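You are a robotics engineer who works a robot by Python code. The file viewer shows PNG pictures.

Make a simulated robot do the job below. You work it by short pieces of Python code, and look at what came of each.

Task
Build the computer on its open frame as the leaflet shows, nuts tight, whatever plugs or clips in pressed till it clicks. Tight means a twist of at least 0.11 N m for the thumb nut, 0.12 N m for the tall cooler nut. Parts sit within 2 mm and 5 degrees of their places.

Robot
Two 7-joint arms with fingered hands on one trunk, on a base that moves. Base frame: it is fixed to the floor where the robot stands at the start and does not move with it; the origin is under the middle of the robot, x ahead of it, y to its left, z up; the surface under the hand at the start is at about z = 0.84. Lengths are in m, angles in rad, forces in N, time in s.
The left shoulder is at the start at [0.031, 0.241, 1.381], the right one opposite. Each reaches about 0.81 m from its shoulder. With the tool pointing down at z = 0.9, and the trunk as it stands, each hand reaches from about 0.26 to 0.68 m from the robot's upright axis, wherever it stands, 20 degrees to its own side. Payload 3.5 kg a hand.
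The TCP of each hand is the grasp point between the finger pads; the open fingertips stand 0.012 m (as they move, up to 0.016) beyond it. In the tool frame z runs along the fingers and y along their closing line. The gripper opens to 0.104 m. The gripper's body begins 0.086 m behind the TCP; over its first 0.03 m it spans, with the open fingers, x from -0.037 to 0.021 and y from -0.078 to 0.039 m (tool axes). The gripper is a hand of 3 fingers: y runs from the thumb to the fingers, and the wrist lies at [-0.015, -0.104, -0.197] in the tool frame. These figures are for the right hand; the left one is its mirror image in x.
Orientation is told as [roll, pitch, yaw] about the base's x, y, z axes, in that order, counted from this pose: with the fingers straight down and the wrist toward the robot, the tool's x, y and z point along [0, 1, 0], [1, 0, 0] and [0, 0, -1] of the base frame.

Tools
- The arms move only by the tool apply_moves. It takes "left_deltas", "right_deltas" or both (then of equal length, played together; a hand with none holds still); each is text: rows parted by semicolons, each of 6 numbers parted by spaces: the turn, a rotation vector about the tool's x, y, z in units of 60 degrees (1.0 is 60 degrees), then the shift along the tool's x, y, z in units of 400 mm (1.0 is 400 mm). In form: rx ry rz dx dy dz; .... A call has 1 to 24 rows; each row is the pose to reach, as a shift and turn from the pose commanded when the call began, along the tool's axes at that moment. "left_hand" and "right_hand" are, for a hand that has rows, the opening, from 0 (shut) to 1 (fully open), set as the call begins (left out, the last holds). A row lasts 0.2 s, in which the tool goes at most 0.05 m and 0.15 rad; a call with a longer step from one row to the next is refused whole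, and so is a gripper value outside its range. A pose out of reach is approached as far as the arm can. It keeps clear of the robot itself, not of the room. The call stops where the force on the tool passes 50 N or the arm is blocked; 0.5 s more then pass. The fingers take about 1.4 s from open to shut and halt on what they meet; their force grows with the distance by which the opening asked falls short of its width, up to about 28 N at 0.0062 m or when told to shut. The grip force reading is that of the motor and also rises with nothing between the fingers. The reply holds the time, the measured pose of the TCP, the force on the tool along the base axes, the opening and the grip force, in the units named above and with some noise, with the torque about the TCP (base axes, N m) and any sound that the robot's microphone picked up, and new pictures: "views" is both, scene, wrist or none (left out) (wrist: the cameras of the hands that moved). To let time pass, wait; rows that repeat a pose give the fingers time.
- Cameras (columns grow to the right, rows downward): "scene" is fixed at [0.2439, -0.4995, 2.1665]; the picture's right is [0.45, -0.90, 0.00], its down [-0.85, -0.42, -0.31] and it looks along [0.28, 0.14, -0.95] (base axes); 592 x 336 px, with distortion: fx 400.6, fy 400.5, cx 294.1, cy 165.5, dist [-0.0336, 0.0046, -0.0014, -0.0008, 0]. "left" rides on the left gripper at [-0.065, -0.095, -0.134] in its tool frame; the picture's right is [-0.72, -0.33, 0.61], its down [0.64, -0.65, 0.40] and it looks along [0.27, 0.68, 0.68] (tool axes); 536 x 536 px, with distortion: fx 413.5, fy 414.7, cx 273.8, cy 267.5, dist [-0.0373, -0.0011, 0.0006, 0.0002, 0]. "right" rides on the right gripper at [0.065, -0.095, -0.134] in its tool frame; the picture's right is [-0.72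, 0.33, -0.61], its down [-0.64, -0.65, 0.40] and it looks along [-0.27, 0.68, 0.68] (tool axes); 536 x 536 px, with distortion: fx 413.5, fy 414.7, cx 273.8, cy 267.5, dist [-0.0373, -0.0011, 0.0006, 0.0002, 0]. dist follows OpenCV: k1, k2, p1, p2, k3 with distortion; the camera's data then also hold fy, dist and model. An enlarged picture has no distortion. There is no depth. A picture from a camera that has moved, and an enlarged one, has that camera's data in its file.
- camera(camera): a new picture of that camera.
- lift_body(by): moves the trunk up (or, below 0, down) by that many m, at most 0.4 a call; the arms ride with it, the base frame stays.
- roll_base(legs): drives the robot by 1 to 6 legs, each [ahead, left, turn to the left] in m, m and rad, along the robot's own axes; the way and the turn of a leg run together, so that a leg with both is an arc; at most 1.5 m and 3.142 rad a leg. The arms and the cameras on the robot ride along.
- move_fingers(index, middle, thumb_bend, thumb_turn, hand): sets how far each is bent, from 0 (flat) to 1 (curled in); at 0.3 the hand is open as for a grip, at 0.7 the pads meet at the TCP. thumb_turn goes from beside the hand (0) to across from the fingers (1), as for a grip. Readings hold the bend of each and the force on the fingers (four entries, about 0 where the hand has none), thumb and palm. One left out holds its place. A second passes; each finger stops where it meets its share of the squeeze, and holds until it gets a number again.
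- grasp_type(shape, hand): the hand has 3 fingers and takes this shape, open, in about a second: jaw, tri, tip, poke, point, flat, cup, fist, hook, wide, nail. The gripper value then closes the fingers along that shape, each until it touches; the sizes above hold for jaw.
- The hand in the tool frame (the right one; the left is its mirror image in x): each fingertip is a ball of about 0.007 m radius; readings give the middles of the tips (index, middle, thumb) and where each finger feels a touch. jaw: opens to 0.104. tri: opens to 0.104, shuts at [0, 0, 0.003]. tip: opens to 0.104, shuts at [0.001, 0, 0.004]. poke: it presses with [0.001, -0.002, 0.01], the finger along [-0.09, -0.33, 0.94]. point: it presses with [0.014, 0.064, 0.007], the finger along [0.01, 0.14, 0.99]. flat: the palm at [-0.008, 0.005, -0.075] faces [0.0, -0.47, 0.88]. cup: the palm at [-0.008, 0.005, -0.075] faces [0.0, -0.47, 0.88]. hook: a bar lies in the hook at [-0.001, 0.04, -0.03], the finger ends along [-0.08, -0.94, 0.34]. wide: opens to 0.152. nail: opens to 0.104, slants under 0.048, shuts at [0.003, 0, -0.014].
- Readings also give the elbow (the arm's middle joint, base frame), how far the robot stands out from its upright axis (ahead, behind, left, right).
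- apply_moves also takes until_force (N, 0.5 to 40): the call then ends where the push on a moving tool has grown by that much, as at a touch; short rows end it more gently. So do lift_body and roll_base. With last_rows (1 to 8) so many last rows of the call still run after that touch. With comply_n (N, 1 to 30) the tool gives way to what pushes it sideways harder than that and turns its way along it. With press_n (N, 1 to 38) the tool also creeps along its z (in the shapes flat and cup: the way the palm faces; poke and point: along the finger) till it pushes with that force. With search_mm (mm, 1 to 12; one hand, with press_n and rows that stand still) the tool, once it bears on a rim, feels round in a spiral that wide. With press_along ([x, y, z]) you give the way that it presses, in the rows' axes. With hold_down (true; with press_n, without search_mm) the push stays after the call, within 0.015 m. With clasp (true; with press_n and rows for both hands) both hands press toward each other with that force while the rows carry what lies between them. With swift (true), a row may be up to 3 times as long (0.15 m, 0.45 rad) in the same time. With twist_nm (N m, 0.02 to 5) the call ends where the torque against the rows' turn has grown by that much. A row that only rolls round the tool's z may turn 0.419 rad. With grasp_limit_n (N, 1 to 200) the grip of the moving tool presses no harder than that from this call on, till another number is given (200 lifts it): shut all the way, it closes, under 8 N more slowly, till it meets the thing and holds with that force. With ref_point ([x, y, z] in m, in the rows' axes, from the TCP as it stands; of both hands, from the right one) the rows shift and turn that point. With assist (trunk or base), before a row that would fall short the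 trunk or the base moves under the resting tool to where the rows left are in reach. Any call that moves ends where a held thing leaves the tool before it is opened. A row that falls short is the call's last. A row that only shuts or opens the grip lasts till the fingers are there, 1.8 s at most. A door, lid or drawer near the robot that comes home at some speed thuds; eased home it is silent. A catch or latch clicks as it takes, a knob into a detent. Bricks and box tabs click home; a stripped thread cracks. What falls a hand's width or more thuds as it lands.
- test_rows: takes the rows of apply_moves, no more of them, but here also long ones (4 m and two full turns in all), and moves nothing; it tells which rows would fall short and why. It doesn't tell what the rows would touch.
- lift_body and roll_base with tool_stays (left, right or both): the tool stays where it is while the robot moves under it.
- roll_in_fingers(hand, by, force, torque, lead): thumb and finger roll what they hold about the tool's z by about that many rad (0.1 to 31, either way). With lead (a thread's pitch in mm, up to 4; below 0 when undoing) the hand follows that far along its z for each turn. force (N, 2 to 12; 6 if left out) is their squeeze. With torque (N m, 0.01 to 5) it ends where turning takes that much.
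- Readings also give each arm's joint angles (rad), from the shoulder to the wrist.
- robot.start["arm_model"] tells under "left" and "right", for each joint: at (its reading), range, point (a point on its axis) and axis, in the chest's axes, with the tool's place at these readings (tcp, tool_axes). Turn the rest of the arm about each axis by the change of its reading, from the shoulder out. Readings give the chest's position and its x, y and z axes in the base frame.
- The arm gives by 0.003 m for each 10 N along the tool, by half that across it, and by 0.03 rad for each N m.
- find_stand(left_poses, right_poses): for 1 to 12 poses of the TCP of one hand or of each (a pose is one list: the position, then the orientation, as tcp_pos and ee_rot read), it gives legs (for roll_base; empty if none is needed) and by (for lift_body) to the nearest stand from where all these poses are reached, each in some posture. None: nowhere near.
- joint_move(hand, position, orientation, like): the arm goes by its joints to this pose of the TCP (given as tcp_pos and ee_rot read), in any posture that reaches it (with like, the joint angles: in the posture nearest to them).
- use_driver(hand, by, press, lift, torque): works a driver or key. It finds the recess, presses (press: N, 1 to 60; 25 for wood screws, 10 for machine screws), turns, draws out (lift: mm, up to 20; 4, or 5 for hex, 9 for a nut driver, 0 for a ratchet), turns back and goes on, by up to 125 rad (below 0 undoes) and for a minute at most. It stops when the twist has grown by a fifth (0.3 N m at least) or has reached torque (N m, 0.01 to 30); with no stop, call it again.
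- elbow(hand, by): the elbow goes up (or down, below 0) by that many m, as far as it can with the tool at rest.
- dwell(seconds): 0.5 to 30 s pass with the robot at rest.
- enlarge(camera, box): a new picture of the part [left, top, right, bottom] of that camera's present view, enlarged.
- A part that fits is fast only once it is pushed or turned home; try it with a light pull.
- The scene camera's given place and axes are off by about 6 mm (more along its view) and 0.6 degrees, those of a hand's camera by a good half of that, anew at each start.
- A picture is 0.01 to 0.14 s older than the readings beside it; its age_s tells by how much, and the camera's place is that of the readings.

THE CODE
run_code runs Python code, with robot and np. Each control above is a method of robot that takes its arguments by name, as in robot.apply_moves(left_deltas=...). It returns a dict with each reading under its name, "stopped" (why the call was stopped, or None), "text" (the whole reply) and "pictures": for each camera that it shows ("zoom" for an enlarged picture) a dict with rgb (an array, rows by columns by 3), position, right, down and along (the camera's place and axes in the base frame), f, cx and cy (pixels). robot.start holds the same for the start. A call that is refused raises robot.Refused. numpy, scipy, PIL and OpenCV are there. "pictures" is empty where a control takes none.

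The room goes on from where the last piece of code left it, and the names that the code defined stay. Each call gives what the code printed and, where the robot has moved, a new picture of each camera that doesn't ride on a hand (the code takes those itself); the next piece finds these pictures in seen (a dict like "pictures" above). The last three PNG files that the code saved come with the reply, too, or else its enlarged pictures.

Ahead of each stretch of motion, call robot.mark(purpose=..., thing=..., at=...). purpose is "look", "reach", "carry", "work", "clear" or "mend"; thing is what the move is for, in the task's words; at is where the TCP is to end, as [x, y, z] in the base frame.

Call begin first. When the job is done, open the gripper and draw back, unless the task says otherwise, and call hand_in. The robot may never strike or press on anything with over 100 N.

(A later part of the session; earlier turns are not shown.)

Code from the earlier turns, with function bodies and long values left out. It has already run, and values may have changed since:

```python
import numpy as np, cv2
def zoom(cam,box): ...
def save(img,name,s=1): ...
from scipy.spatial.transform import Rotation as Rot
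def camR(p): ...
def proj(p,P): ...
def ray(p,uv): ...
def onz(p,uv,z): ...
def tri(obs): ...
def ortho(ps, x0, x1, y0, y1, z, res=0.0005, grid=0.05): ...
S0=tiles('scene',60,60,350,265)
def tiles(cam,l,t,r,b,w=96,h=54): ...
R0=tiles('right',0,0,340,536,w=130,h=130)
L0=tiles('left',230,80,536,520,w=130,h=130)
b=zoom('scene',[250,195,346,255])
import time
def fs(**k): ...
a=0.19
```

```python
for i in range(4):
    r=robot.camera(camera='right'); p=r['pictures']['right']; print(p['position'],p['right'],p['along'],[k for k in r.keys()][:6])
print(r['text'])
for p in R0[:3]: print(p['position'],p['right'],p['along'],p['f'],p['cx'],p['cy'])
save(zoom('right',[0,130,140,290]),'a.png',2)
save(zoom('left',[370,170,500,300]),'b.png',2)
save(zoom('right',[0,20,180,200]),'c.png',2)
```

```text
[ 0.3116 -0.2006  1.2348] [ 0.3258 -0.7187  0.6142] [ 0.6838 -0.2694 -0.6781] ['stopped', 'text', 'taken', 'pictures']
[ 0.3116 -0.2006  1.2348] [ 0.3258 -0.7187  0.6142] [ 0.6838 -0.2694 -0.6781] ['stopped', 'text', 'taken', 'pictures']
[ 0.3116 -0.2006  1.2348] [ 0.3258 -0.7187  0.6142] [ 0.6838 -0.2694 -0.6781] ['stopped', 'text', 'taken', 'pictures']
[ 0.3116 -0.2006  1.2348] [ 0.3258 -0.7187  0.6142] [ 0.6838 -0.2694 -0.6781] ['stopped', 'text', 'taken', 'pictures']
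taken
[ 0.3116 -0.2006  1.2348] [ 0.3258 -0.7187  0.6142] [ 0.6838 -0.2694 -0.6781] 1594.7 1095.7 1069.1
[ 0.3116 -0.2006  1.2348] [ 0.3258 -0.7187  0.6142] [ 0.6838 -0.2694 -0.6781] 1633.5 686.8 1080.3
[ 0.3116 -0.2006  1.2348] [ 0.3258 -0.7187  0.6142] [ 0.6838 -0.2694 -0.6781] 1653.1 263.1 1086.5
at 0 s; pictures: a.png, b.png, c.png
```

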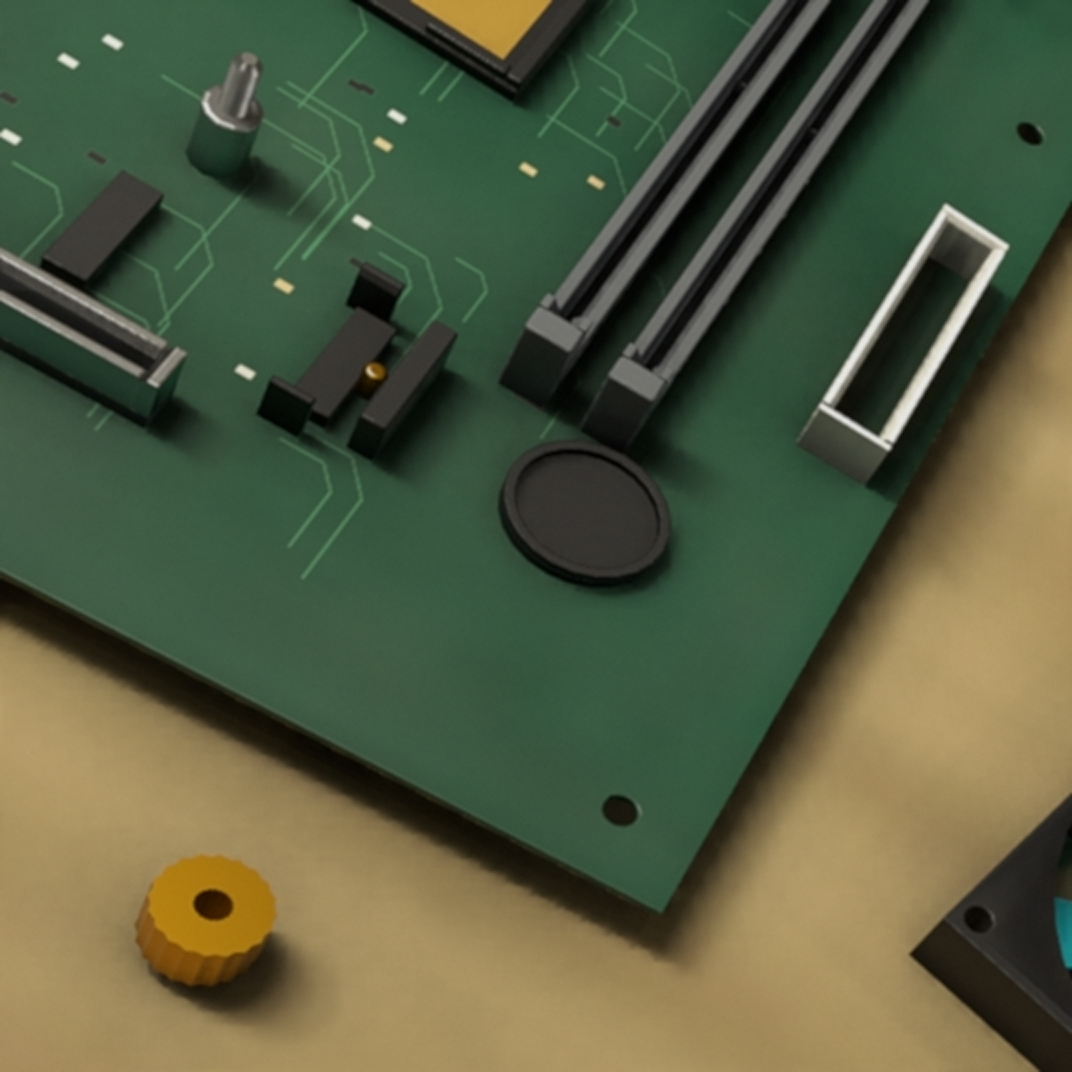

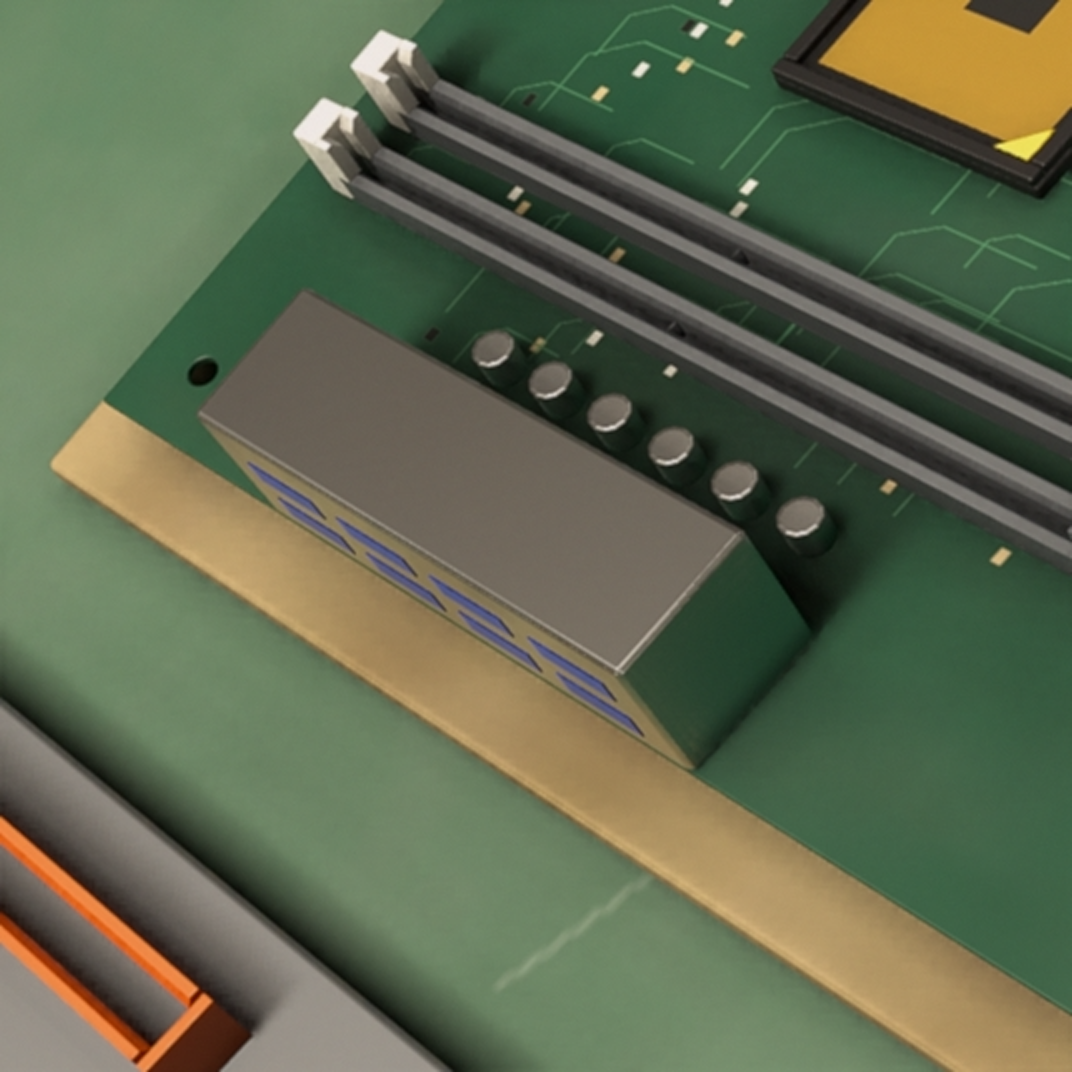

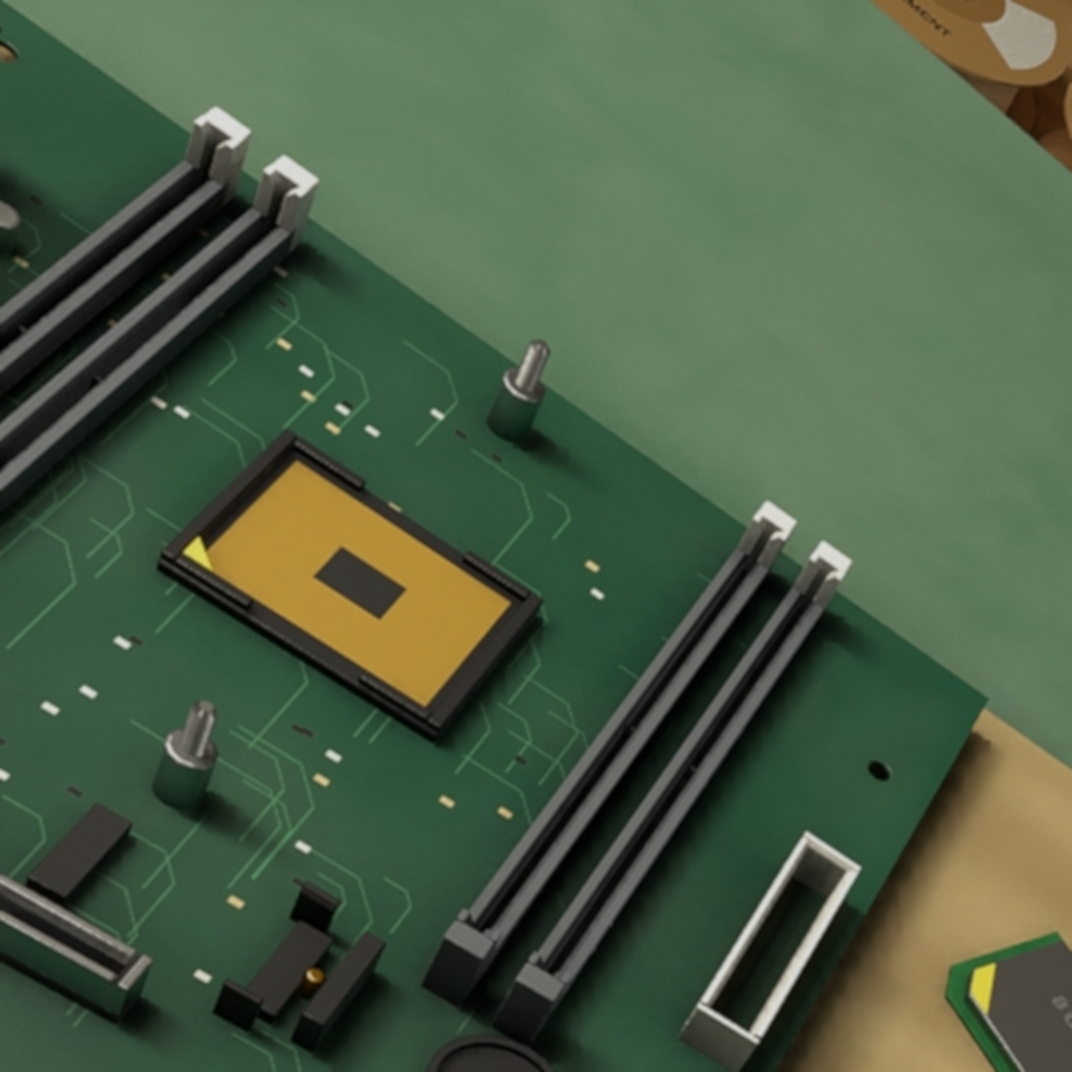

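```python
from scipy.optimize import least_squares
CORR={k:np.zeros(6) for k in ['scene','left','right']}
def orthoR(M):
    u,s,vt=np.linalg.svd(M);return u@vt
class View:
    def __init__(s,cam,ps):
        if isinstance(ps,dict): ps=[ps]
        s.cam=cam;s.ps=ps;s.pos0=np.array(ps[0]['position'],float);s.R0=orthoR(camR(ps[0]));s.d=np.zeros(6)
    def pose(s,c=None,d=None):
        c=(CORR[s.cam] if c is None else c)+(s.d if d is None else d)
        return s.pos0+s.R0.T@c[3:], Rot.from_rotvec(c[:3]).as_matrix()@s.R0
    def fixed(s,nominal=False):
        pos,R=(s.pos0,s.R0) if nominal else s.pose()
        return [dict(p,position=pos,right=R[0],down=R[1],along=R[2]) for p in s.ps]
    def nrm(s,P,nominal=False):
        pos,R=(s.pos0,s.R0) if nominal else s.pose()
        q=(np.asarray(P,float)-pos)@R.T;return q[...,:2]/q[...,2:]
    def dirw(s,n):
        pos,R=s.pose();d=R.T@np.array([n[0],n[1],1.]);return pos,d/np.linalg.norm(d)
    def onz(s,n,z):
        pos,d=s.dirw(n);return pos+d*(z-pos[2])/d[2]
def tri2(obs):
    A=np.zeros((3,3));b=np.zeros(3)
    for v,n in obs:
        pos,d=v.dirw(n);M=np.eye(3)-np.outer(d,d);A+=M;b+=M@pos
    X=np.linalg.solve(A,b)
    return X,np.array([np.linalg.norm(np.cross(X-v.dirw(n)[0],v.dirw(n)[1])) for v,n in obs])
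vS0=View('scene',S0);vR0=View('right',R0);vL0=View('left',L0)
def on(v,x1,y1,px,z=0.845,res=0.0005): return (v,v.nrm([x1-px[1]*res,y1-px[0]*res,z],True))
sA=lambda *p:on(vS0,0.8,0.12,p); sB=lambda *p:on(vS0,0.8,0.5,p); rA=lambda *p:on(vR0,0.8,0.12,p); lA=lambda *p:on(vL0,0.85,0.45,p)
T0={'hTR':[sA(478,215),rA(496,175)],'hBR':[sA(551,549),rA(568,514)],'hTL':[sA(77,245),lA(770,314)],
'sock':[sA(304,333),rA(322,291),lA(1007,402)],'nut1':[sA(495,650),rA(512,614)],
'fan1':[sA(659,358),rA(680,316)],'fan2':[sA(808,369),rA(829,327)],'fan3':[sA(650,504),rA(669,465)],'fan4':[sA(796,514),rA(817,476)],
'coin':[sA(947,282),rA(962,256)],'nut2':[sA(828,259),rA(851,217)],'nut3':[sA(976,336),rA(1000,297)],'nut4':[sA(909,858),rA(929,827)],
'tall1':[sA(791,879),rA(833,843)],'cBR':[sA(580,568),rA(598,533)],'cTR':[sA(486,132),rA(503,91)],
'fTR':[sB(692,90),lA(620,164)],'fBR':[sB(780,572),lA(706,648)],'card':[sA(33,220),lA(716,301)],
'w1':[sA(139,213),rA(145,150),lA(850,266)],'w2':[sA(165,208),rA(172,144),lA(877,260)],'w3':[sA(370,163),rA(387,97),lA(1090,214)],
'stud':[sA(266,196),rA(276,118),lA(992,239)],'ioTR':[sA(84,277),lA(810,316)],'ioBL':[sA(76,447),lA(796,494)],'ioBR':[sA(120,439),lA(845,485)],
'stTR':[sB(553,204),lA(492,258)],'stBR':[sB(615,543),lA(553,607)],'ymark':[sB(610,597),lA(535,670)],
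'scr':[sB(560,749),lA(481,825)],'ram':[sA(914,603),rA(957,556)],'red':[sA(827,640),rA(845,606)],'gpu':[sA(708,197),rA(738,152)]}
PRI={'scene':np.array([.007,.007,.007,.004,.004,.008]),'left':np.array([.004]*3+[.0025]*3),'right':np.array([.004]*3+[.0025]*3)}
def BA(T,sig=0.0004,vs=(0.0004,0.0002),extra=None,verbose=True,fixc=()):
    from scipy.sparse import lil_matrix
    names=list(T);views=[]
    for k in names:
        for v,n in T[k]:
            if v not in views: views.append(v)
    cams=['scene','left','right'];nv=len(views)
    X0=np.array([tri2(T[k])[0] for k in names])
    vi=np.array([views.index(v) for k in names for v,n in T[k]]);pi=np.array([i for i,k in enumerate(names) for _ in T[k]]);N=np.array([n for k in names for v,n in T[k]])
    x0=np.concatenate([CORR[c] for c in cams]+[v.d for v in views]+[X0.ravel()])
    def un(x): return {c:x[6*i:6*i+6] for i,c in enumerate(cams)},x[18:18+6*nv].reshape(-1,6),x[18+6*nv:].reshape(-1,3)
    vsig=np.array([[1e-6]*6 if v.cam=='scene' else [vs[0]]*3+[vs[1]]*3 for v in views])
    def res(x):
        C,D,X=un(x);ps=[v.pose(C[v.cam],D[i]) for i,v in enumerate(views)]
        P=np.array([p[0] for p in ps])[vi];R=np.array([p[1] for p in ps])[vi]
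        q=np.einsum('nij,nj->ni',R,X[pi]-P);e=(q[:,:2]-N*q[:,2:])/sig
        e=e/(1+(e**2).sum(1,keepdims=True)/4)**0.25
        r=[e.ravel()]+[(C[c]-CORR[c])*1e6 if c in fixc else C[c]/PRI[c] for c in cams]+[(D/vsig).ravel()]
        if extra: r.append(extra(C,dict(zip(names,X)),dict(zip(views,ps))))
        return np.concatenate(r)
    s=least_squares(res,x0,x_scale=1e-3,method='lm' if len(x0)<900 else 'trf')
    C,D,X=un(s.x)
    for c in cams: CORR[c]=C[c].copy()
    for v,d in zip(views,D): v.d=d.copy()
    try: cov=np.sqrt(np.diag(np.linalg.inv(s.jac.T@s.jac)))
    except: cov=np.zeros(len(x0))
    for i,c in enumerate(cams): print(c,np.round(C[c]*1e3,2),'+-',np.round(cov[6*i:6*i+6]*1e3,2))
    if verbose:
        for k,x in zip(names,X): print(k,np.round(x,4),np.round(tri2(T[k])[1]*1e3,2))
    return dict(zip(names,X))
np.set_printoptions(suppress=True,linewidth=170,precision=4)
X=BA(T0)
```

```text
scene [-2.81 -6.22 -3.12  2.95 -2.5   9.87] +- [2.88 2.96 2.7  3.49 3.45 6.88]
left [-0.4   2.33  1.63 -0.87  0.31  0.71] +- [3.45 3.31 2.78 2.1  2.14 1.94]
right [ 0.93 -0.93 -0.32  0.1   1.48 -1.81] +- [3.14 3.3  3.08 2.01 2.01 1.9 ]
hTR [ 0.7005 -0.1309  0.8554] [0.16 0.16]
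hBR [ 0.5357 -0.1659  0.8544] [0.01 0.01]
hTL [0.6866 0.067  0.8551] [0.11 0.11]
sock [ 0.6408 -0.0475  0.8593] [1.01 0.63 0.41]
nut1 [ 0.4854 -0.139   0.8575] [0.01 0.01]
fan1 [ 0.6284 -0.2205  0.8591] [0.02 0.02]
fan2 [ 0.6234 -0.2931  0.8582] [0.57 0.57]
fan3 [ 0.557  -0.2153  0.8581] [0.25 0.25]
fan4 [ 0.5519 -0.2871  0.8576] [0.24 0.24]
coin [ 0.6688 -0.3613  0.8472] [0.51 0.51]
nut2 [ 0.6773 -0.3035  0.8579] [0.06 0.06]
nut3 [ 0.6394 -0.3761  0.8569] [0.06 0.06]
nut4 [ 0.3823 -0.3418  0.8554] [0.01 0.01]
tall1 [ 0.3697 -0.2882  0.883 ] [0.11 0.11]
cBR [ 0.526  -0.1805  0.8553] [0.15 0.15]
cTR [ 0.7417 -0.1346  0.855 ] [0.13 0.13]
fTR [0.7659 0.1412 0.8492] [0.27 0.27]
fBR [0.5266 0.0985 0.848 ] [0.25 0.25]
card [0.7031 0.0939 0.8433] [0.03 0.03]
w1 [0.6965 0.03   0.8707] [0.25 0.29 0.2 ]
w2 [0.699  0.0173 0.871 ] [0.16 0.21 0.07]
w3 [ 0.7206 -0.083   0.8712] [0.17 0.17 0.  ]
stud [ 0.7021 -0.0348  0.8788] [0.04 0.26 0.23]
ioTR [0.6606 0.05   0.8857] [0.34 0.34]
ioBL [0.58   0.0556 0.8838] [0.6 0.6]
ioBR [0.5832 0.0336 0.8855] [0.44 0.44]
stTR [0.7028 0.1996 0.8676] [0.19 0.19]
stBR [0.5372 0.1703 0.8669] [0.08 0.08]
ymark [0.5151 0.1832 0.8476] [0.33 0.33]
scr [0.4409 0.2134 0.8372] [0.19 0.19]
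ram [ 0.5039 -0.3474  0.8754] [0.26 0.26]
red [ 0.4905 -0.3015  0.8541] [0.3 0.3]
gpu [ 0.7055 -0.2477  0.8616] [1.63 1.63]
at 0 s; pictures: none, as the robot has not moved
```

```python
for d in [0.7,0.75,0.8,0.85,0.9,0.95,1.0]:
    print(d,end=' ');fs(right_poses=[[d,-0.24,0.87,0,0,0]],left_poses=[[d-0.09,0.24,0.87,0,0,0]])
print('carry')
fs(left_poses=[[0.597,0.048,0.875,0,0,-1.36],[0.605,0.382,0.88,0,0,-1.39]],right_poses=[[0.637,-0.145,0.865,0,0,1.78],[0.64,0.188,0.87,0,0,1.745]])
fs(left_poses=[[0.605,0.382,0.88,0,0,-1.39]],right_poses=[[0.64,0.188,0.87,0,0,1.745]])
fs(left_poses=[[0.597,0.048,0.875,0,0,-1.36]],right_poses=[[0.637,-0.145,0.865,0,0,1.78]])
fs(left_poses=[[0.621,0.053,0.875,0,0,0.21],[0.63,0.386,0.88,0,0,.175]],right_poses=[[0.637,-0.145,0.865,0,0,.21],[0.64,0.188,0.87,0,0,.175]])
save(zoom('scene',[0,0,200,200]),'a.png',2)
save(zoom('left',[0,330,400,536]),'b.png',2)
save(zoom('scene',[0,190,260,336]),'c.png',2)
```

```text
0.7 legs: []
by: -0.4
0.75 legs: []
by: -0.4
0.8 legs: []
by: -0.4
0.85 legs: [[1.05, 0.0, 0.0], [0.0, 0.0, 0.262]]
by: -0.1
0.9 legs: [[1.05, 0.0, 0.0]]
by: -0.1
0.95 legs: [[1.05, 0.075, 0.0]]
by: 0.0
1.0 legs: [[1.05, 0.075, 0.0]]
by: 0.0
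carry
legs: [[1.05, 0.15, 0.0], [0.0, 0.0, 0.262]]
by: -0.2
legs: [[0.975, 0.3, 0.0]]
by: -0.2
legs: []
by: -0.4
legs: [[0.0, 0.0, 0.262]]
by: -0.3
at 0 s; pictures: scene, a.png, b.png, c.png
```

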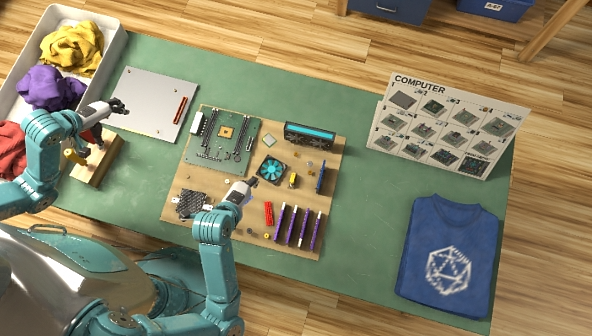

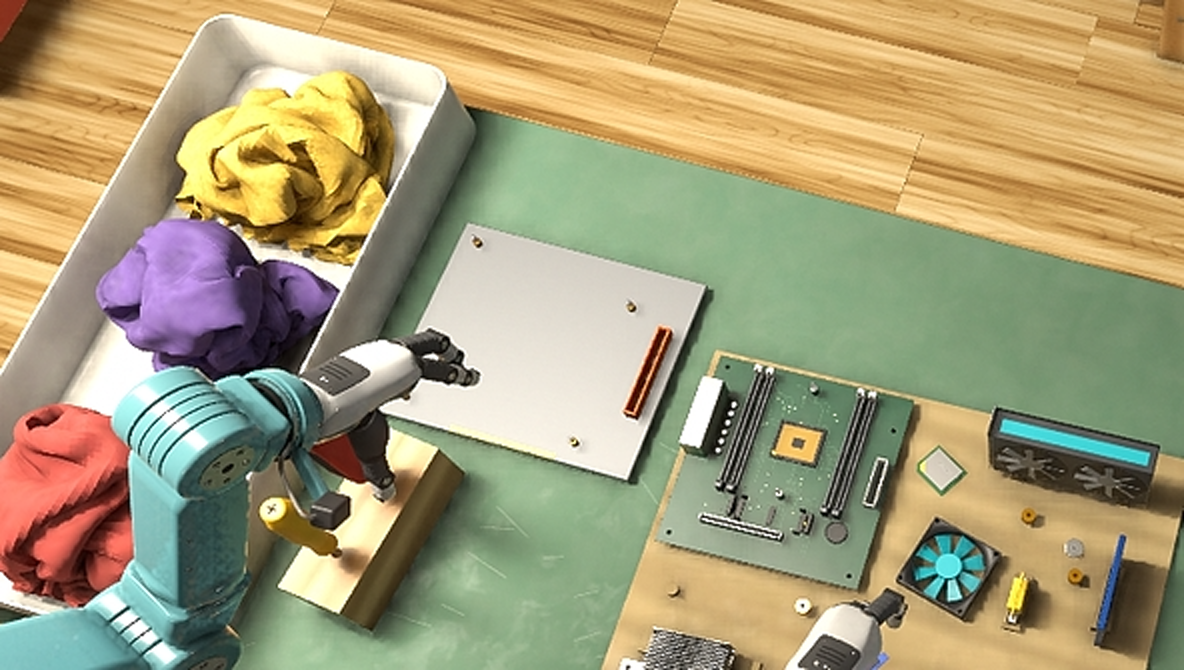

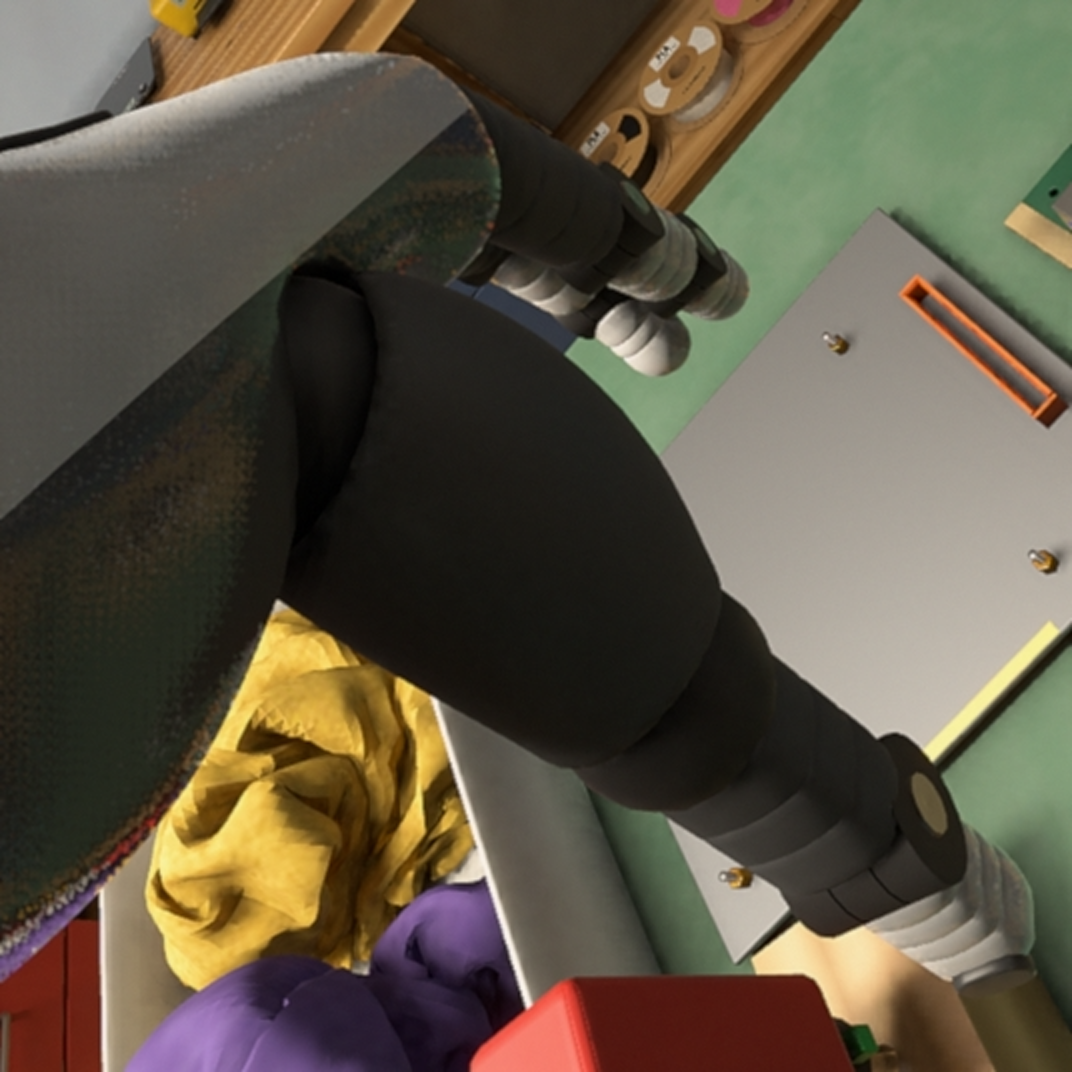

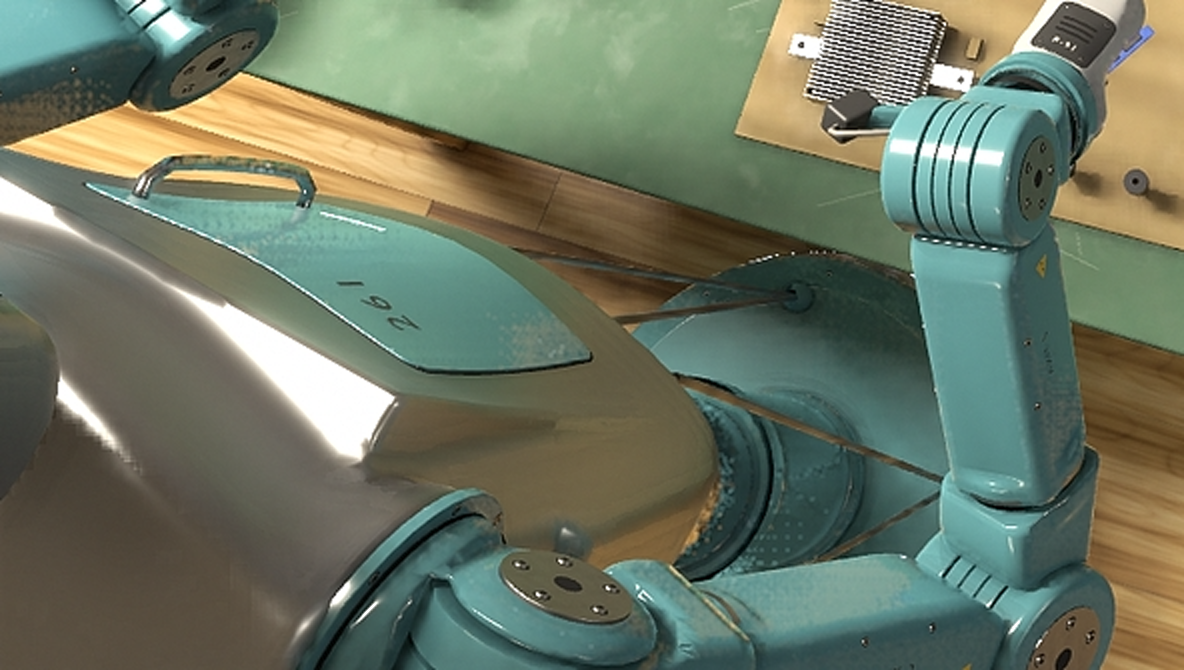

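```python
pl=zoom('left',[0,330,400,536]); vl=View('left',pl); 
def nz(p,uv,s=2): return np.array([((uv[0]+.5)/s-.5-p['cx'])/p['f'],((uv[1]+.5)/s-.5-p['cy'])/p['f']])
for uv in [(575,985),(810,980),(480,1060),(850,1070),(870,1045)]:
    print(uv,[np.round(vl.onz(nz(pl,uv),z)[:2],3).tolist() for z in (0.95,1.0,1.05,1.1)])
print('rim')
for uv in [(437,705),(520,1000),(103,1000)]:
    print(uv,[np.round(vl.onz(nz(pl,uv),z)[:2],3).tolist() for z in (0.92,0.95,1.0,1.05)])
ps_=zoom('scene',[0,0,200,200]); vs_=View('scene',ps_)
for uv in [(445,75),(310,350),(272,510),(335,553),(355,478),(320,455),(393,432),(440,447),(343,613),(278,588)]:
    print(uv,[np.round(vs_.onz(nz(ps_,uv),z)[:2],3).tolist() for z in (0.91,0.95,1.0,1.05)])
save(zoom('scene',[50,115,130,190]),'a.png',2)
save(zoom('left',[140,430,330,536]),'b.png',2)
```

```text
(575, 985) [[0.467, 0.383], [0.446, 0.337], [0.426, 0.29], [0.405, 0.244]]
(810, 980) [[0.425, 0.287], [0.411, 0.255], [0.397, 0.223], [0.383, 0.192]]
(480, 1060) [[0.464, 0.437], [0.444, 0.382], [0.424, 0.328], [0.404, 0.273]]
(850, 1070) [[0.398, 0.284], [0.388, 0.252], [0.379, 0.221], [0.369, 0.19]]
(870, 1045) [[0.401, 0.274], [0.391, 0.244], [0.38, 0.215], [0.37, 0.185]]
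rim
(437, 705) [[0.638, 0.464], [0.612, 0.432], [0.57, 0.378], [0.527, 0.324]]
(520, 1000) [[0.487, 0.442], [0.474, 0.411], [0.452, 0.361], [0.431, 0.31]]
(103, 1000) [[0.631, 0.772], [0.606, 0.714], [0.565, 0.617], [0.523, 0.52]]
(445, 75) [[0.843, 0.513], [0.824, 0.481], [0.8, 0.44], [0.776, 0.4]]
(310, 350) [[0.491, 0.446], [0.483, 0.415], [0.474, 0.377], [0.464, 0.339]]
(272, 510) [[0.327, 0.374], [0.325, 0.346], [0.322, 0.311], [0.319, 0.276]]
(335, 553) [[0.318, 0.29], [0.315, 0.265], [0.313, 0.233], [0.31, 0.202]]
(355, 478) [[0.393, 0.319], [0.388, 0.293], [0.382, 0.26], [0.377, 0.227]]
(320, 455) [[0.398, 0.366], [0.393, 0.338], [0.387, 0.304], [0.381, 0.269]]
(393, 432) [[0.452, 0.314], [0.446, 0.288], [0.437, 0.255], [0.429, 0.223]]
(440, 447) [[0.459, 0.261], [0.453, 0.237], [0.444, 0.206], [0.436, 0.176]]
(343, 613) [[0.27, 0.247], [0.269, 0.223], [0.268, 0.193], [0.268, 0.163]]
(278, 588) [[0.263, 0.319], [0.262, 0.293], [0.262, 0.26], [0.261, 0.228]]
at 0 s; pictures: a.png, b.png
```

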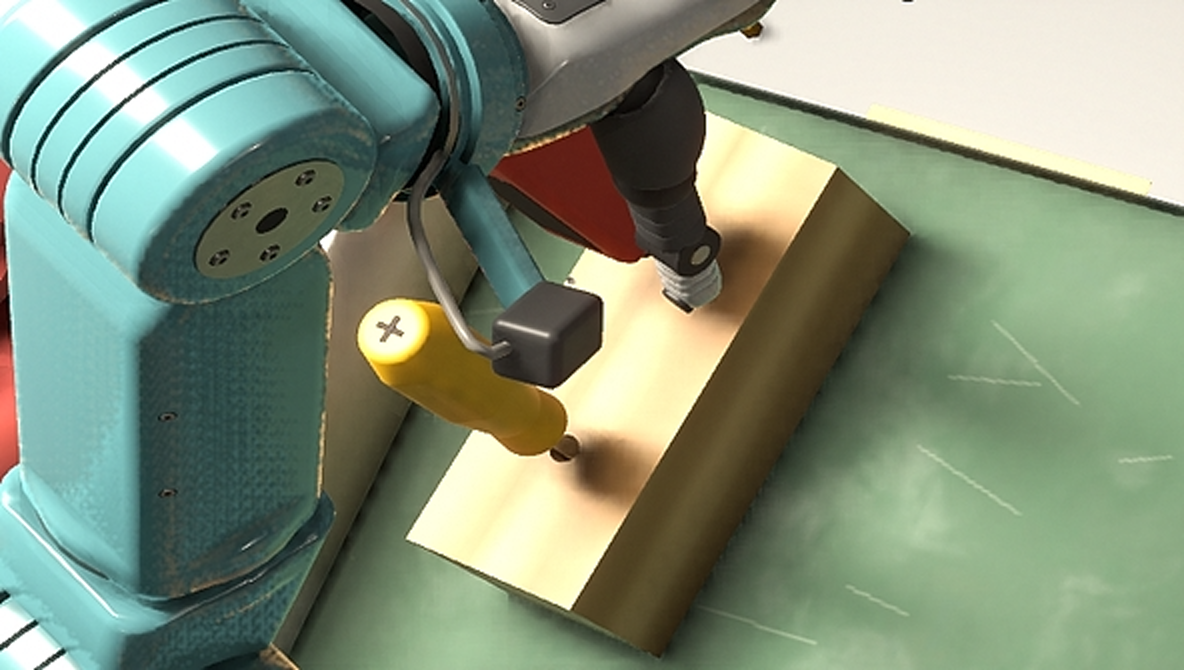

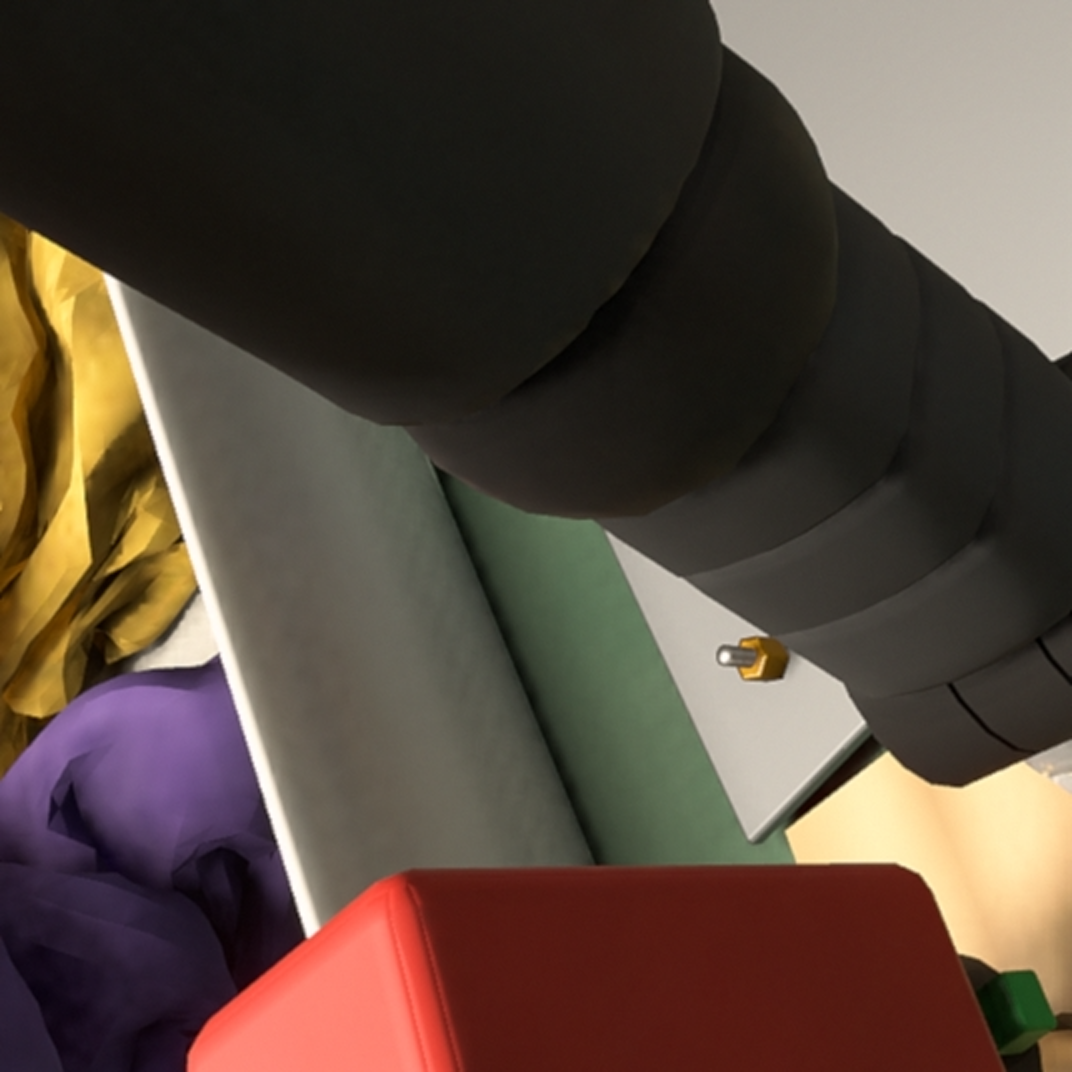

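```python
AM=robot.start['arm_model']
RB=np.array([[0,1,0],[1,0,0],[0,0,-1.]]).T
def rpy2R(r): return Rot.from_euler('xyz',r).as_matrix()@RB
def R2rpy(R): return Rot.from_matrix(R@RB.T).as_euler('xyz')
def RY(deg,lean=0,pitch=0):
    # yaw in degrees; lean about tool y, pitch about tool x (degrees)
    return rpy2R([0,0,np.radians(deg)])@Rot.from_rotvec([0,np.radians(lean),0]).as_matrix()@Rot.from_rotvec([np.radians(pitch),0,0]).as_matrix()
def rod(a,t):
    K=np.array([[0,-a[2],a[1]],[a[2],0,-a[0]],[-a[1],a[0],0]]);return np.eye(3)+np.sin(t)*K+(1-np.cos(t))*K@K
MOD={h:dict(at=np.array(AM[h]['at']),rg=np.array(AM[h]['range']),pt=np.array(AM[h]['point']),ax=np.array(AM[h]['axis'])/np.linalg.norm(AM[h]['axis'],axis=1,keepdims=True),tcp=np.array(AM[h]['tcp']),R=orthoR(np.array(AM[h]['tool_axes']).T)) for h in AM}
def fk(h,q,ch):
    m=MOD[h];R=ch[1].copy();t=ch[0].copy();P=[];A=[]
    for i in range(7):
        p=R@m['pt'][i]+t;P.append(p);A.append(R@m['ax'][i])
        R=R@rod(m['ax'][i],q[i]-m['at'][i]);t=p-R@m['pt'][i]
    return R@m['tcp']+t,R@m['R'],np.array(P),np.array(A)
def ik(h,p,R,ch,q0,it=60,null=0.0):
    q=np.array(q0,float);rg=MOD[h]['rg']
    for _ in range(it):
        x,Rr,P,A=fk(h,q,ch)
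        e=np.r_[p-x,0.3*Rot.from_matrix(R@Rr.T).as_rotvec()]
        if np.linalg.norm(e)<1e-4 and not null: break
        J=np.vstack([np.cross(A,x-P).T,0.3*A.T]);w=np.ones(7)
        for k in range(2):
            Jw=J*w;Ji=Jw.T@np.linalg.inv(Jw@Jw.T+1e-4*np.eye(6));dq=w*(Ji@e)
            if null:
                s=(q-rg.mean(1))/(rg[:,1]-rg[:,0])*2;g=-null*np.sign(s)*np.abs(s)**5
                dq+=w*(g-Ji@(Jw@g))
            bad=((q>=rg[:,1]-1e-6)&(dq>0))|((q<=rg[:,0]+1e-6)&(dq<0))
            if not bad.any(): break
            w[bad]=0
        dq*=min(1,0.3/np.abs(dq).max());q=np.clip(q+dq,rg[:,0],rg[:,1])
    x,Rr,P,A=fk(h,q,ch)
    return q,np.linalg.norm(np.r_[p-x,0.3*Rot.from_matrix(R@Rr.T).as_rotvec()]),P
ST=robot.start
def chest(r=None):
    r=r or ST;return np.array(r['chest position']),orthoR(np.array(r['chest axes']).T)
def pose(h,r=None):
    r=r or ST;return np.array(r[h+'_tcp_pos'],float),rpy2R(r[h+'_ee_rot'])
for h in ['left','right']:
    x,R,P,A=fk(h,ST[h+'_joint angles'],chest());print(x,pose(h)[0],R2rpy(R),P[3],ST[h+'_elbow'])
def rowtxt(poses,base):
    p0,R0=base;out=[]
    for p,R in poses:
        v=np.r_[Rot.from_matrix(R0.T@R).as_rotvec()/(np.pi/3),R0.T@(np.asarray(p)-p0)/0.4]
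        out.append(' '.join('%.6f'%x for x in v))
    return '; '.join(out)
for x in [0.66,0.70,0.74,0.78,0.82]:
    r=robot.test_rows(right_deltas=rowtxt([([x,-0.24,0.87],RY(0))],pose('right')));print(x,r['text'])
```

```text
[0.429  0.1438 1.1437] [0.4277 0.1423 1.144 ] [ 0.0008  0.0001 -0.0004] [0.1816 0.2488 1.1179] [0.1793, 0.2485, 1.1215]
[ 0.408  -0.2652  1.1006] [ 0.4067 -0.2652  1.1002] [-0.     -0.0003 -0.0017] [ 0.1082 -0.3719  1.1195] [0.1063, -0.3727, 1.1224]
0.66 right hand would fall short: row 1 (row 1: the arm is stretched; short by 0.032 m and 0.0 rad; the last pose is in reach with the trunk moved by -0.15 m; with assist the robot looks for a place from which the rows are in reach)
right fingertips at the last pose, as now bent (base frame): [[0.718, -0.234, 0.867], [0.719, -0.251, 0.866], [0.601, -0.24, 0.868]]
0.7 right hand would fall short: row 1 (row 1: the arm is stretched; short by 0.067 m and 0.0 rad; the last pose is in reach with the trunk moved by -0.2 m; with assist the robot looks for a place from which the rows are in reach)
right fingertips at the last pose, as now bent (base frame): [[0.758, -0.234, 0.867], [0.759, -0.251, 0.866], [0.641, -0.24, 0.868]]
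0.74 right hand would fall short: row 1 (row 1: the arm is stretched; short by 0.102 m and 0.0 rad; the last pose is in reach with the trunk moved by -0.3 m; with assist the robot looks for a place from which the rows are in reach)
right fingertips at the last pose, as now bent (base frame): [[0.798, -0.234, 0.867], [0.799, -0.251, 0.866], [0.681, -0.24, 0.868]]
0.78 right hand would fall short: row 1 (row 1: the arm is stretched; short by 0.139 m and 0.0 rad; the last pose is in reach with the trunk moved by -0.4 m; with assist the robot looks for a place from which the rows are in reach)
right fingertips at the last pose, as now bent (base frame): [[0.838, -0.234, 0.867], [0.839, -0.251, 0.866], [0.721, -0.24, 0.868]]
0.82 right hand would fall short: row 1 (row 1: the arm is stretched; short by 0.174 m and 0.0 rad; the last pose is in reach with the trunk moved by -0.4 m; with assist the robot looks for a place from which the rows are in reach)
right fingertips at the last pose, as now bent (base frame): [[0.878, -0.234, 0.867], [0.879, -0.251, 0.866], [0.761, -0.24, 0.868]]
at 0 s; pictures: scene
```

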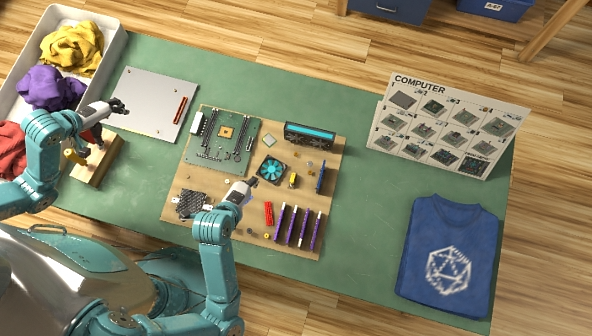

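```python
import re
for z in [0.87,0.75]:
  last=None
  for x in np.arange(0.60,0.87,0.01):
    r=robot.test_rows(right_deltas=rowtxt([([x,-0.226,z],RY(0))],pose('right')))
    m=re.search(r'trunk moved by (-?[\d.]+)',r['text']);v=m.group(1) if m else r['text'][:150]
    if v!=last: print(z,round(x,3),v)
    last=v
```

```text
0.87 0.6 every row is in reach
right fingertips at the last pose, as now bent (base frame): [[0.658, -0.22, 0.867], [0.659, -0.237, 0.866], [0.541, -0.226, 0.8
0.87 0.61 every row is in reach
right fingertips at the last pose, as now bent (base frame): [[0.668, -0.22, 0.867], [0.669, -0.237, 0.866], [0.551, -0.226, 0.8
0.87 0.62 every row is in reach
right fingertips at the last pose, as now bent (base frame): [[0.678, -0.22, 0.867], [0.679, -0.237, 0.866], [0.561, -0.226, 0.8
0.87 0.63 -0.1
0.87 0.66 -0.15
0.87 0.69 -0.2
0.87 0.71 -0.25
0.87 0.74 -0.3
0.87 0.76 -0.35
0.87 0.78 -0.4
0.87 0.8 -0.45
0.87 0.81 -0.35
0.87 0.82 -0.4
0.87 0.84 -0.45
0.87 0.85 -0.3
0.87 0.86 -0.15
0.75 0.6 -0.15
0.75 0.63 -0.2
0.75 0.67 -0.25
0.75 0.71 -0.3
0.75 0.74 -0.35
0.75 0.78 -0.4
0.75 0.8 -0.45
0.75 0.83 -0.4
0.75 0.85 -0.45
at 0 s; pictures: scene
```

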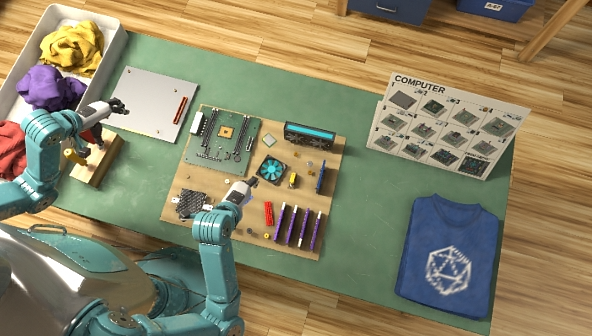

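```python
def chest_at(x,y,hd,by):
    fw=np.interp(-by,[0,.1,.2,.3,.4],[0.008,0.012,0.03,0.068,0.115]);pt=np.interp(-by,[0,.1,.2,.3,.4],[.03,.03,.07,.15,.25])
    Rz=Rot.from_euler('z',hd,degrees=True).as_matrix()
    return np.array([x,y,1.382+by])+Rz@[fw,0,0],Rz@Rot.from_euler('y',pt).as_matrix()
C0=np.array([0.6167,0.2838]);aF=10.0
def Bp(u,v,z):
    a=np.radians(aF);return np.array([C0[0]+u*np.cos(a)-v*np.sin(a),C0[1]+u*np.sin(a)+v*np.cos(a),z])
PL={'nut1':([.485,-.139,.855],[45,70]),'nut2':([.677,-.3035,.855],[0,30]),'nut3':([.639,-.376,.855],[0,30]),'nut4':([.382,-.342,.855],[0,45]),
'cpu':([.683,-.2,.86],[-19]),'m2':([.447,-.217,.86],[70]),'red':([.45,-.315,.85],[-57]),'ram1':([.44,-.36,.875],[102]),'ram4':([.465,-.48,.875],[102]),'ram3':([.456,-.44,.875],[-78]),
'cool':([.36,-.07,.89],[102]),'tall':([.358,-.23,.88],[0,45,90]),'plug':([.585,-.333,.875],[102]),'fan':([.59,-.254,.855],[-4,86]),'ssd':([.64,-.41,.9],[102]),'gpu':([.745,-.31,.93],[12]),'gpuUp':([.745,-.31,1.02],[12]),
'TL':(Bp(.098,.098,.868),[45,60]),'BL':(Bp(-.098,.098,.868),[90,110]),'Pcpu':(Bp(.03,0,.88),[10]),'Pm2':(Bp(-.058,0,.88),[10]),'Pram':(Bp(.03,.062,.89),[100]),'Ptall':(Bp(.09,0,.91),[45,100]),'Pgpu':(Bp(-.078,.01,.95),[10]),'PgpuUp':(Bp(-.078,.01,1.0),[10]),'Pssd':(Bp(0,-.145,.91),[100])}
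rng=np.random.default_rng(0)
def margin(h,q):
    rg=MOD[h]['rg'];m=np.minimum(q-rg[:,0],rg[:,1]-q);m[3]=min(rg[3,1]-q[3],q[3]-0.45);return m.min()
seeds=[MOD['right']['at'],np.array([0.8,1.0,0,1.5,0,-1,0]),np.array([0.8,1.2,-0.8,1.5,1.0,-1,1.5]),np.array([0.8,1.2,0.8,1.5,-0.5,-1,-1.5])]
def best(h,p,R,ch):
    b=(-1,None,None)
    for s in seeds:
        q,e,P=ik(h,np.array(p),R,ch,s,it=25,null=0.15);q,e,P=ik(h,np.array(p),R,ch,q,it=20)
        if e<2e-3 and P[3][2]>0.97:
            m=margin(h,q)
            if m>b[0]: b=(m,q,P)
            if m>0.3:break
    return b
t=time.time()
for hd,by,y in [(30,-.3,0),(40,-.3,0),(50,-.3,0),(40,-.2,0),(50,-.2,0),(60,-.2,0),(70,-.2,0),(50,-.15,0.05),(60,-.15,0.0),(70,-.1,0.0),(40,-.25,0.06)]:
    ch=chest_at(0.015-0.19*y,y,hd,by);o={}
    for k,(p,ys) in PL.items(): o[k]=max(best('right',p,RY(a),ch)[0] for a in ys)
    print(hd,by,y,{k:round(v,2) for k,v in o.items() if v<0.25},round(time.time()-t))
```

```text
30 -0.3 0 {'nut1': np.float64(0.12), 'nut4': np.float64(0.01), 'm2': np.float64(0.12), 'red': -1, 'ram4': np.float64(0.24), 'ram3': np.float64(0.15), 'cool': -1, 'tall': np.float64(0.0), 'ssd': np.float64(-0.03), 'TL': -1, 'Pram': -1, 'Ptall': np.float64(0.08)} 2
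40 -0.3 0 {'nut1': np.float64(0.07), 'nut4': np.float64(0.15), 'm2': np.float64(0.0), 'red': -1, 'ram1': np.float64(0.08), 'ram4': np.float64(0.14), 'ram3': np.float64(0.18), 'cool': -1, 'tall': -1, 'ssd': np.float64(-0.08), 'TL': -1, 'Pram': np.float64(0.11)} 3
50 -0.3 0 {'nut1': -1, 'nut4': np.float64(0.12), 'm2': np.float64(0.05), 'red': -1, 'ram1': np.float64(0.0), 'ram4': np.float64(0.04), 'cool': -1, 'tall': np.float64(0.13), 'fan': np.float64(0.24), 'ssd': -1, 'Pm2': np.float64(0.2), 'Pgpu': np.float64(0.23), 'PgpuUp': np.float64(0.23)} 5
40 -0.2 0 {'red': np.float64(0.0), 'ram1': np.float64(0.24), 'cool': -1, 'tall': np.float64(0.12), 'ssd': -1, 'TL': -1, 'Pram': -1, 'Ptall': np.float64(0.11)} 7
50 -0.2 0 {'nut1': np.float64(0.23), 'red': np.float64(0.0), 'ram1': np.float64(0.12), 'ram4': np.float64(0.21), 'cool': -1, 'tall': np.float64(0.17), 'ssd': -1, 'TL': -1, 'Pram': np.float64(0.01), 'Pgpu': np.float64(0.24), 'PgpuUp': np.float64(0.22)} 8
60 -0.2 0 {'nut4': np.float64(0.21), 'red': np.float64(0.04), 'ram1': np.float64(0.08), 'ram4': np.float64(0.12), 'cool': -1, 'tall': np.float64(0.19), 'plug': np.float64(0.22), 'ssd': -1, 'Pgpu': np.float64(0.19), 'PgpuUp': np.float64(0.17)} 10
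70 -0.2 0 {'nut4': np.float64(0.22), 'red': np.float64(0.04), 'ram1': np.float64(0.03), 'ram4': -1, 'cool': -1, 'tall': np.float64(0.09), 'plug': np.float64(0.22), 'ssd': -1, 'Pgpu': np.float64(0.17), 'PgpuUp': np.float64(0.13)} 11
50 -0.15 0.05 {'red': np.float64(0.23), 'ram1': np.float64(0.15), 'ram4': -1, 'cool': np.float64(0.06), 'ssd': -1, 'TL': -1, 'Pram': np.float64(0.09), 'PgpuUp': np.float64(0.25)} 12
60 -0.15 0.0 {'nut4': np.float64(0.18), 'red': np.float64(0.15), 'ram4': np.float64(-0.04), 'cool': -1, 'tall': np.float64(0.22), 'plug': np.float64(0.25), 'ssd': -1, 'TL': np.float64(-0.07), 'PgpuUp': np.float64(0.21)} 14
70 -0.1 0.0 {'nut4': np.float64(0.17), 'm2': np.float64(0.24), 'red': np.float64(0.22), 'ram1': np.float64(0.17), 'ram4': -1, 'cool': np.float64(0.13), 'tall': np.float64(0.21), 'plug': np.float64(0.17), 'ssd': -1, 'TL': np.float64(0.16)} 15
40 -0.25 0.06 {'nut1': np.float64(0.24), 'nut4': np.float64(0.23), 'm2': np.float64(0.21), 'red': np.float64(0.04), 'ram1': np.float64(0.22), 'ram4': np.float64(-0.07), 'cool': -1, 'tall': np.float64(0.19), 'ssd': -1, 'TL': np.float64(-0.06), 'Pram': np.float64(0.24), 'Pgpu': np.float64(0.24)} 16
at 0 s; pictures: none, as the robot has not moved
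```

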